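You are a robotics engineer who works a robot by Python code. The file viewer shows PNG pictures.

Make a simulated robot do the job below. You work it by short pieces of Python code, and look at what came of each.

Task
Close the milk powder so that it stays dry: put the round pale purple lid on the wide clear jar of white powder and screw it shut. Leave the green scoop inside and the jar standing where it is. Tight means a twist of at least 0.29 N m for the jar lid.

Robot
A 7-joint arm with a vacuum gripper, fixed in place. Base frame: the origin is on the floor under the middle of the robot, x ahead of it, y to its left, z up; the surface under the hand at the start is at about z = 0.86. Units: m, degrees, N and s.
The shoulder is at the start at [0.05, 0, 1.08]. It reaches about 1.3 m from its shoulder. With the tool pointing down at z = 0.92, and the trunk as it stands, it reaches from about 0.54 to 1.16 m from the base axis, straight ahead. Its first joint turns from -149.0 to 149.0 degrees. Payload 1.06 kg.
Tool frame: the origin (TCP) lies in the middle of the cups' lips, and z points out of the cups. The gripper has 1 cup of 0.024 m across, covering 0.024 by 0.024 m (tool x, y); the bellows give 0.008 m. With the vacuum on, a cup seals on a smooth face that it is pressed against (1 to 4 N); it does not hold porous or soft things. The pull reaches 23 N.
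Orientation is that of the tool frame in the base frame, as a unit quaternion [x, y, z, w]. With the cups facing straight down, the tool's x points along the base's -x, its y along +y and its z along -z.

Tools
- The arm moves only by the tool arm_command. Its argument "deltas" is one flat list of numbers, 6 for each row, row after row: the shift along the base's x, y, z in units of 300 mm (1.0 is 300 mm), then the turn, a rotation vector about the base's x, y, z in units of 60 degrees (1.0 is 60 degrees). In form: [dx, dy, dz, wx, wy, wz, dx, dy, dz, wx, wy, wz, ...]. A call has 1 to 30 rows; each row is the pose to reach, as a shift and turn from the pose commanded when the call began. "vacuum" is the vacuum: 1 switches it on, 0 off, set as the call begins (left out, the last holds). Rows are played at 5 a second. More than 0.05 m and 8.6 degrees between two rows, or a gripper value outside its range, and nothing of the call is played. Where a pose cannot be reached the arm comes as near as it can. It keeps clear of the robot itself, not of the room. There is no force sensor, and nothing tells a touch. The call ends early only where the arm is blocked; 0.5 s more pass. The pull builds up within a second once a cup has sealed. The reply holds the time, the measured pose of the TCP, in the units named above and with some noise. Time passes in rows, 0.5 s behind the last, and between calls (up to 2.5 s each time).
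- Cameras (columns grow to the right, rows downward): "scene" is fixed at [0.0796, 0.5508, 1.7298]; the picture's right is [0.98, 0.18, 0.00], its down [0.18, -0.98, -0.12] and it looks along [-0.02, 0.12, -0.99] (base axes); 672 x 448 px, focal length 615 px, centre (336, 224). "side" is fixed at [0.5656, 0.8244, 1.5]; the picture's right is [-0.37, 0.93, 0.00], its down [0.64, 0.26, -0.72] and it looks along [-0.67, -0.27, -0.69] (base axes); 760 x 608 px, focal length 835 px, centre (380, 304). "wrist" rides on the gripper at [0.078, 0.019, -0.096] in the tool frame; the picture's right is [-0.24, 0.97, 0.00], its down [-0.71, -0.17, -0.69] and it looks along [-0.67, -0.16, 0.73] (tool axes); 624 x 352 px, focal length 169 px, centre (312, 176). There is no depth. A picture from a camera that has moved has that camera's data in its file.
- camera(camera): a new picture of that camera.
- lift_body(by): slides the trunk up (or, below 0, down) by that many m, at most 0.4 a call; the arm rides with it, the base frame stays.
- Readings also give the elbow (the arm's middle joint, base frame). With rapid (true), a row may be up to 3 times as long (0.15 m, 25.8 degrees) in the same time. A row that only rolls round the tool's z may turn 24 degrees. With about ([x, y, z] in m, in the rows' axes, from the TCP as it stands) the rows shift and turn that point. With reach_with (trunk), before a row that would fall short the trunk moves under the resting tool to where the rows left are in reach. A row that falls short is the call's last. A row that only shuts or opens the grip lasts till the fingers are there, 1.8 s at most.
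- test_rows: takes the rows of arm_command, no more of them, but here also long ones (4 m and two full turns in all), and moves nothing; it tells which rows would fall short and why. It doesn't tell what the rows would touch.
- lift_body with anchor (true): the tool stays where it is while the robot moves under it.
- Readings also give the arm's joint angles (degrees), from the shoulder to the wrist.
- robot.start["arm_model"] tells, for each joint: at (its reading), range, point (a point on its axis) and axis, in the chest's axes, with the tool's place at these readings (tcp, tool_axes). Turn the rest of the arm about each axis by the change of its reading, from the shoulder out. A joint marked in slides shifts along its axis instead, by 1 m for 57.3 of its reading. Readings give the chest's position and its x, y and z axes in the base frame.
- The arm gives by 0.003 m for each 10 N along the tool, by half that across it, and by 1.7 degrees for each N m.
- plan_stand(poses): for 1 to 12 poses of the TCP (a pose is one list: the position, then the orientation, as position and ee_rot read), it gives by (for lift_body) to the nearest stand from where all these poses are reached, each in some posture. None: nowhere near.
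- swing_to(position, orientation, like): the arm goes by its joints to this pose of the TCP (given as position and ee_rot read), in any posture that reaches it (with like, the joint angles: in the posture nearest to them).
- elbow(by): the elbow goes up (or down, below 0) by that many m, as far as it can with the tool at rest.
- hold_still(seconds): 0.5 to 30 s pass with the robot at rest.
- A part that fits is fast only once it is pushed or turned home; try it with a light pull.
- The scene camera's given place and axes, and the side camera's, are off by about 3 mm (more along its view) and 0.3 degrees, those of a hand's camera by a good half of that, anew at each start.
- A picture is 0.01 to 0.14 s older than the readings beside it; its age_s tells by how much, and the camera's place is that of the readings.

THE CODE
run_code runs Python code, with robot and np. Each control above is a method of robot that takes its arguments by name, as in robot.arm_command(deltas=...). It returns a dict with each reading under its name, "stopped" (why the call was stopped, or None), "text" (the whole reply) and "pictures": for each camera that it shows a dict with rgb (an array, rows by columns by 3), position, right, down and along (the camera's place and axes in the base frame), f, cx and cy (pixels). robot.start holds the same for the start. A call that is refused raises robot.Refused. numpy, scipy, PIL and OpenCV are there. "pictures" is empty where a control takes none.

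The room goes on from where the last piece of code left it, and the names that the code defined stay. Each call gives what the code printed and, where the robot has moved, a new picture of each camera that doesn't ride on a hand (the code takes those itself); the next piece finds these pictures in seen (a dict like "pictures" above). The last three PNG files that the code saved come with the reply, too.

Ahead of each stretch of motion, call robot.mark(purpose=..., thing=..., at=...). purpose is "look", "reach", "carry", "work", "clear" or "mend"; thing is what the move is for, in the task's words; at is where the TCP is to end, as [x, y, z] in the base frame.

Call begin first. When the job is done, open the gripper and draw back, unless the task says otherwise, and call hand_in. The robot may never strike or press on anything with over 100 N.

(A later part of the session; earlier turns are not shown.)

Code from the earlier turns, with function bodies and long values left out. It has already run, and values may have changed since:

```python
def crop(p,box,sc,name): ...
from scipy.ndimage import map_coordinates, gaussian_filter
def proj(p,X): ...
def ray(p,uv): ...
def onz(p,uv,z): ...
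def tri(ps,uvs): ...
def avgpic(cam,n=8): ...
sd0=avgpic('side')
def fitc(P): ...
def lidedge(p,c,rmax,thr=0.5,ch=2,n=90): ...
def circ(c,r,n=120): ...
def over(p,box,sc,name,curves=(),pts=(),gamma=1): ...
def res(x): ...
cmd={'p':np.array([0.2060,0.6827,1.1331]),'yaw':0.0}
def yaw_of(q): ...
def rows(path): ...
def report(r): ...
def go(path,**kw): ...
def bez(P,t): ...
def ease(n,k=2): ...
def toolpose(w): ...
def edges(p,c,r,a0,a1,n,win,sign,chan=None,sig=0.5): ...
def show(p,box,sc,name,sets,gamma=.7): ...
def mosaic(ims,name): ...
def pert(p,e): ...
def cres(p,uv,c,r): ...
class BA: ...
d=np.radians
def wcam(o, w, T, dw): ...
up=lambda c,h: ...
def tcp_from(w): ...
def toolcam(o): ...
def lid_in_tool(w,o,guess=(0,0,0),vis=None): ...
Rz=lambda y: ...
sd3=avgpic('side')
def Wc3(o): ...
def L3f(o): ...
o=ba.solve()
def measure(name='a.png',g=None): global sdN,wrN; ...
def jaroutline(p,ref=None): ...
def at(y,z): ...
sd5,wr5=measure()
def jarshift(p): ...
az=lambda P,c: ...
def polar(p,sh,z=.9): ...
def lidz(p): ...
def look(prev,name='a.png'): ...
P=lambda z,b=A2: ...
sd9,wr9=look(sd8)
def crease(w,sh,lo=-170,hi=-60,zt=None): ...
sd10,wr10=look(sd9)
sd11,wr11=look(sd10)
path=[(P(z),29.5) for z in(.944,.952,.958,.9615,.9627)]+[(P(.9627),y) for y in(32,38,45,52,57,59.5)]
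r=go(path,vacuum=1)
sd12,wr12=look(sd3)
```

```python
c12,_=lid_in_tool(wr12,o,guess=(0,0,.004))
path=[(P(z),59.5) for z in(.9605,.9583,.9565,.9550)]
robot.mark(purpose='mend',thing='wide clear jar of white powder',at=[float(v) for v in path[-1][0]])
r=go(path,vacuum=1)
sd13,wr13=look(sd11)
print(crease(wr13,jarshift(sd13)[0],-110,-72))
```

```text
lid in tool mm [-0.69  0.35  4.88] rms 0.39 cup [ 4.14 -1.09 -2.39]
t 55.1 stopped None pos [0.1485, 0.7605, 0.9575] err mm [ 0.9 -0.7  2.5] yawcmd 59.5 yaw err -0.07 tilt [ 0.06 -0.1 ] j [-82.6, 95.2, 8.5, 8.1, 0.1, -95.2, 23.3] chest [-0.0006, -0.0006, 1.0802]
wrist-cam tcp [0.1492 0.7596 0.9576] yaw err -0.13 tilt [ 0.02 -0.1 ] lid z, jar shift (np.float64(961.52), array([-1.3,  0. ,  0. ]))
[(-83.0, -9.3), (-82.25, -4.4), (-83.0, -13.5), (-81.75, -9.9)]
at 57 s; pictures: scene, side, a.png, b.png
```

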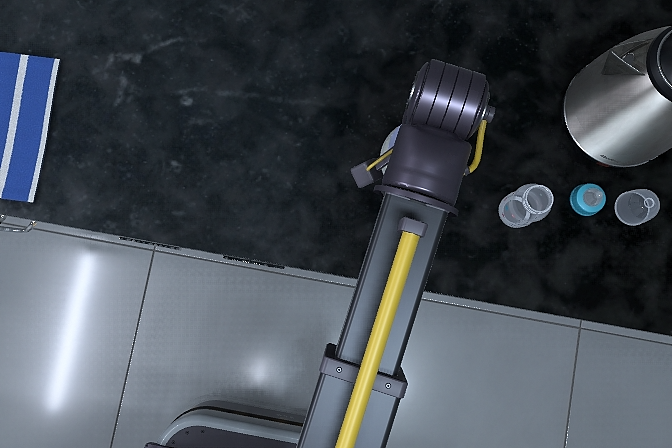

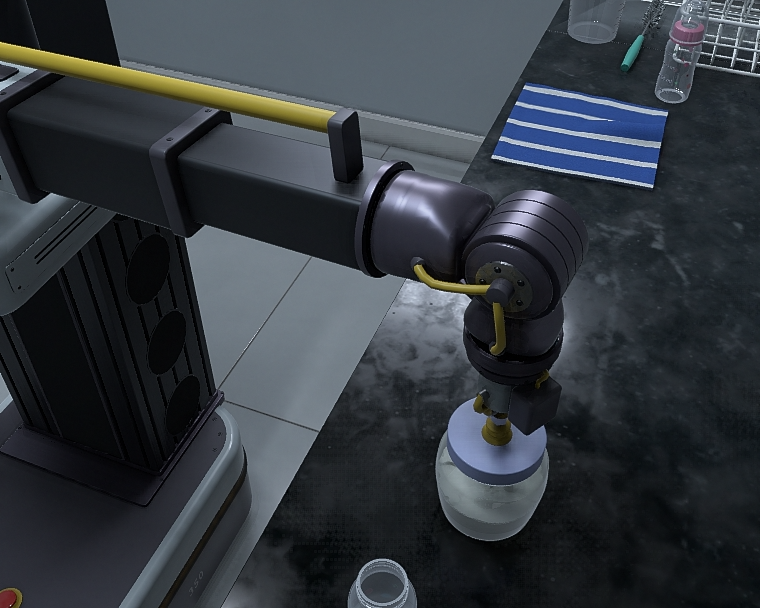

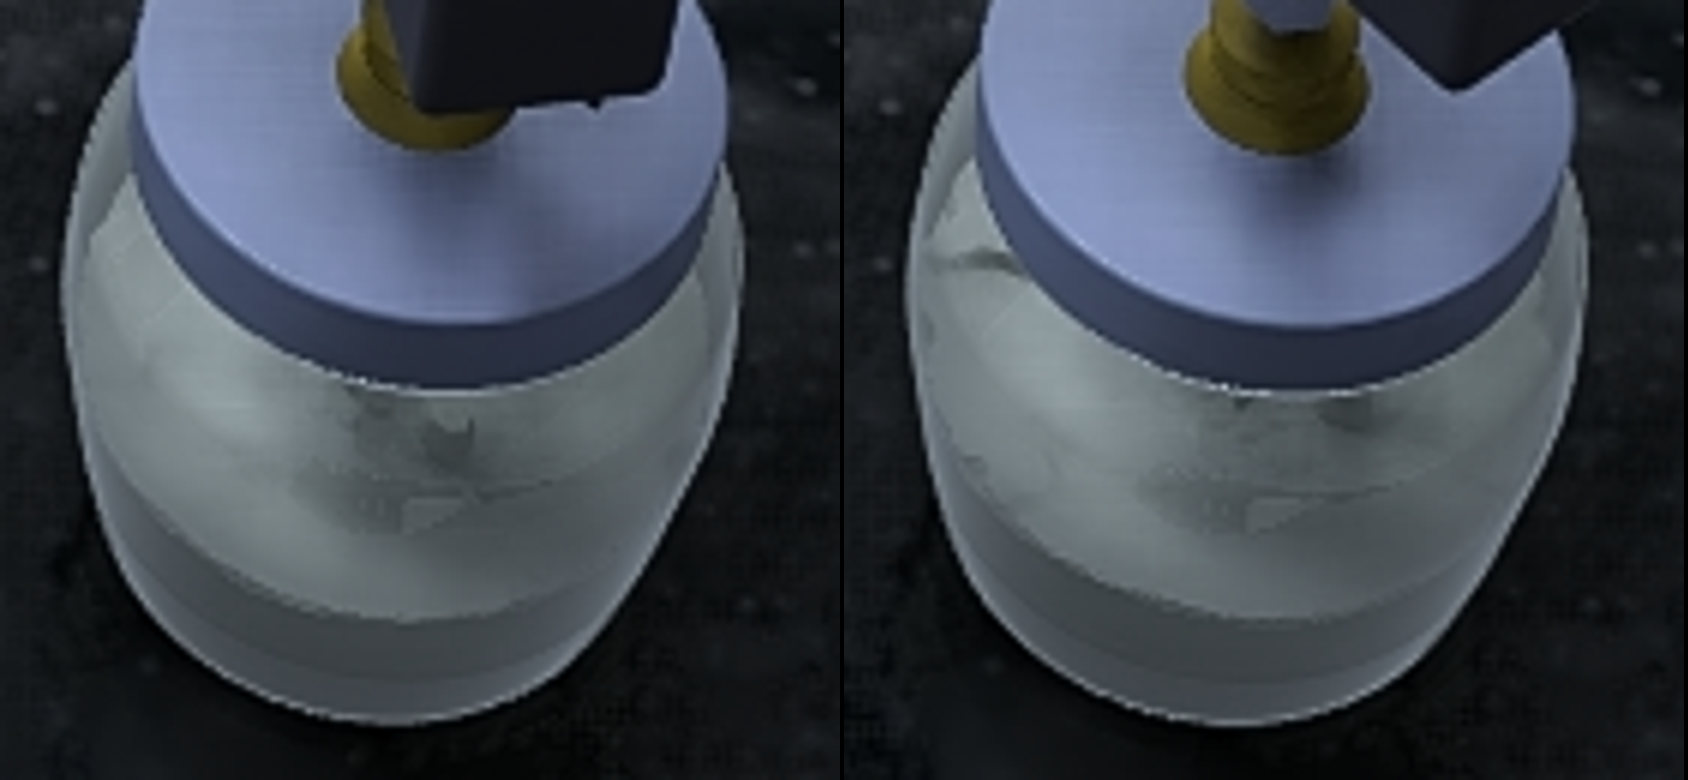

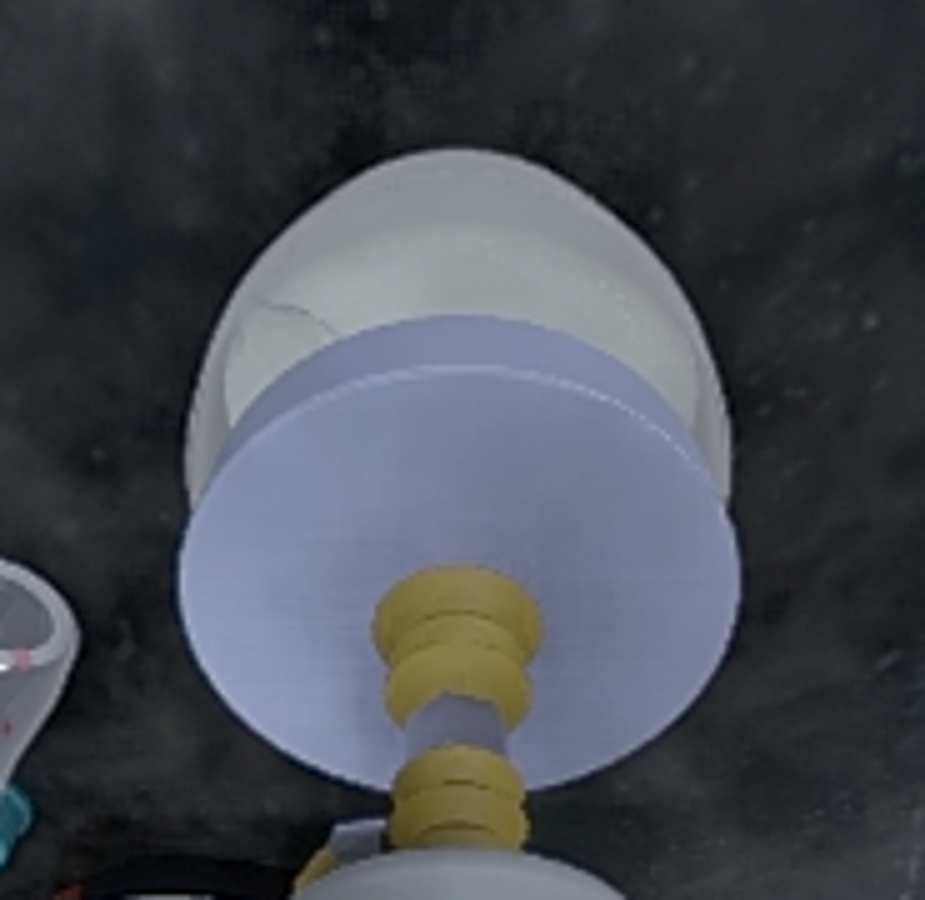

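```python
p0=cmd['p'].copy();E=np.array([0.19,0.70,1.10])
path=[(P(.9555),59.5),(P(.9565),59.5),(P(.959),59.5),(P(.965),59.5),(P(.978),59.5)]
path+=[(bez([P(.978),P(1.05),E],t),59.5) for t in(.15,.35,.56,.76,.91,1)]
robot.mark(purpose='clear',thing='round pale purple lid',at=[float(v) for v in E])
r=go(path,vacuum=0)
sdF=avgpic('side');scF=avgpic('scene');wrF=avgpic('wrist')
print(lidz(sdF))
mosaic([show(sd0,(425,380,565,550),5,None,[],gamma=.8),show(sdF,(425,380,565,550),5,None,[],gamma=.8)],'a.png')
show(wrF,(0,0,624,352),2,'b.png',[])
```

```text
t 60.0 stopped None pos [0.1901, 0.6996, 1.0999] err mm [ 0.1 -0.4 -0.1] yawcmd 59.5 yaw err -0.07 tilt [ 0.06 -0.1 ] j [-78.7, 106.7, 7.8, 7.4, 0.1, -106.6, 19.4] chest [-0.0005, -0.0001, 1.0801]
(np.float64(961.74), array([-1.3,  0.1,  0. ]))
at 61 s; pictures: scene, side, a.png, b.png
```

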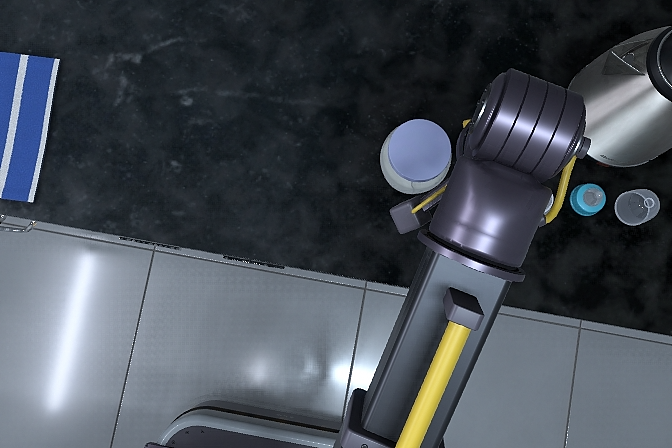

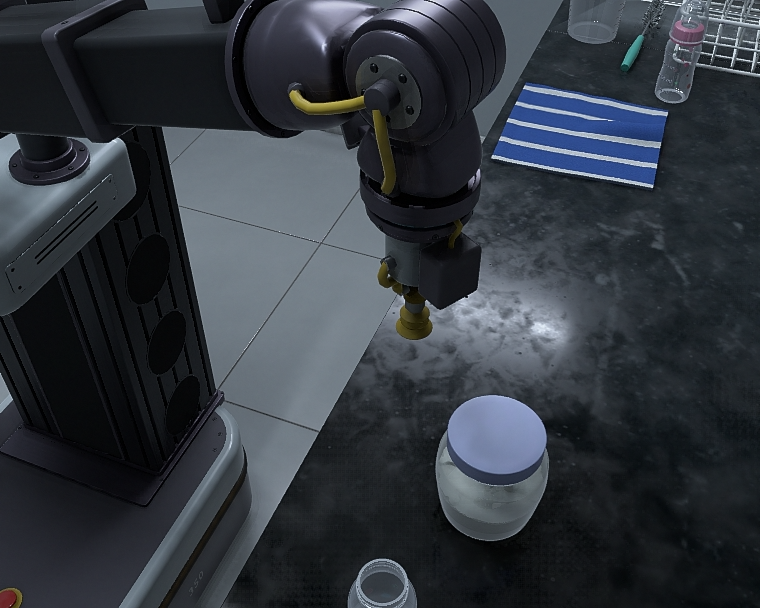

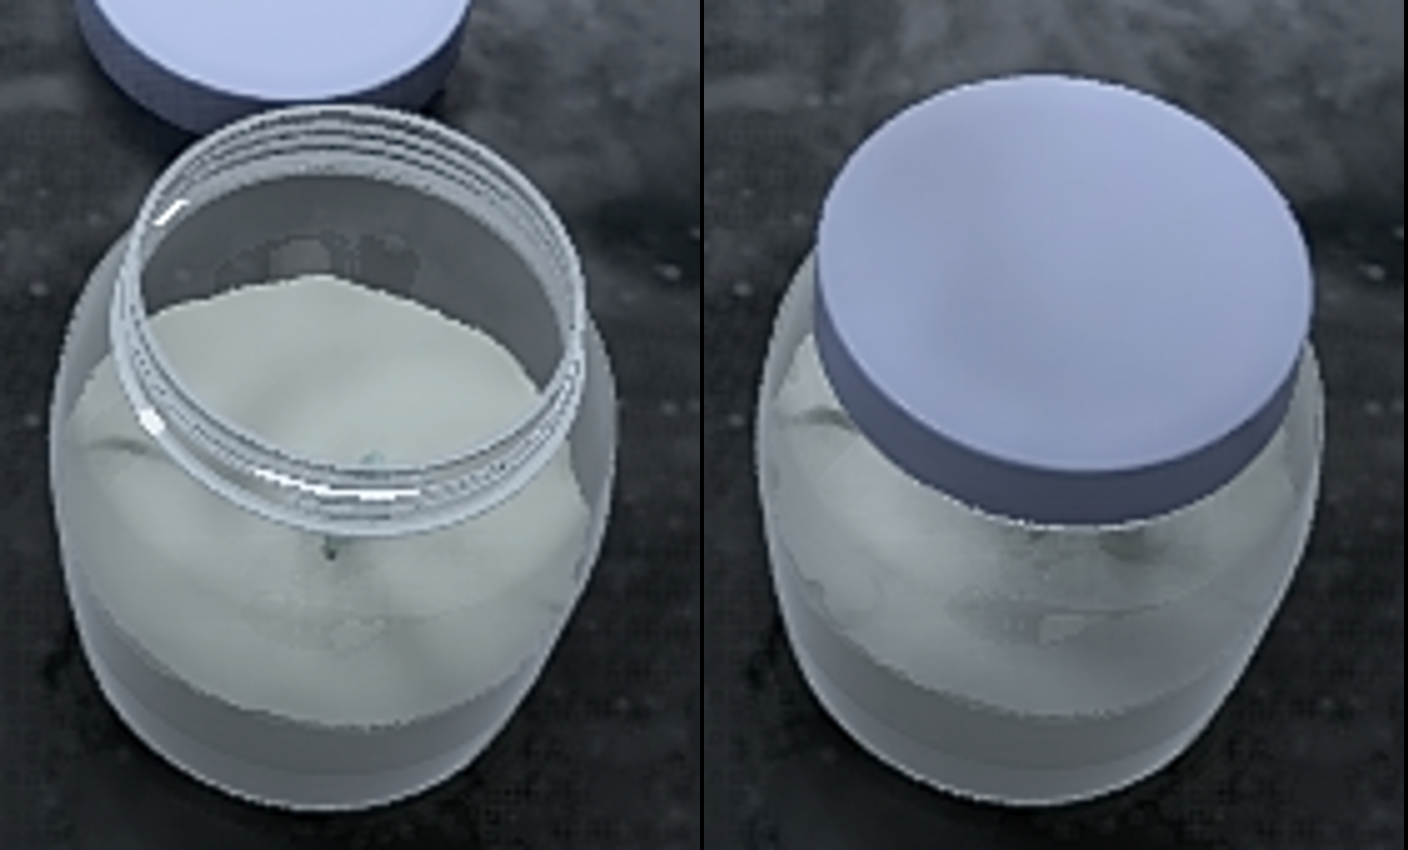

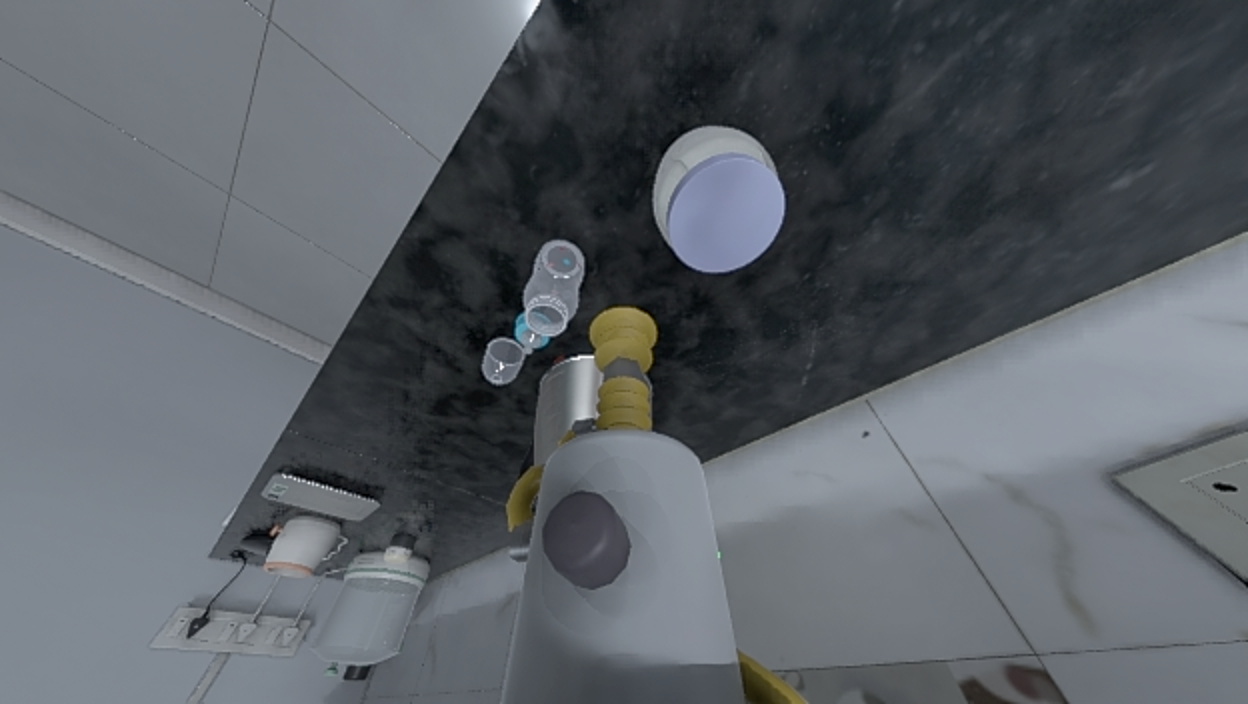

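Request:
hand_in()

```text
Handed in.
```

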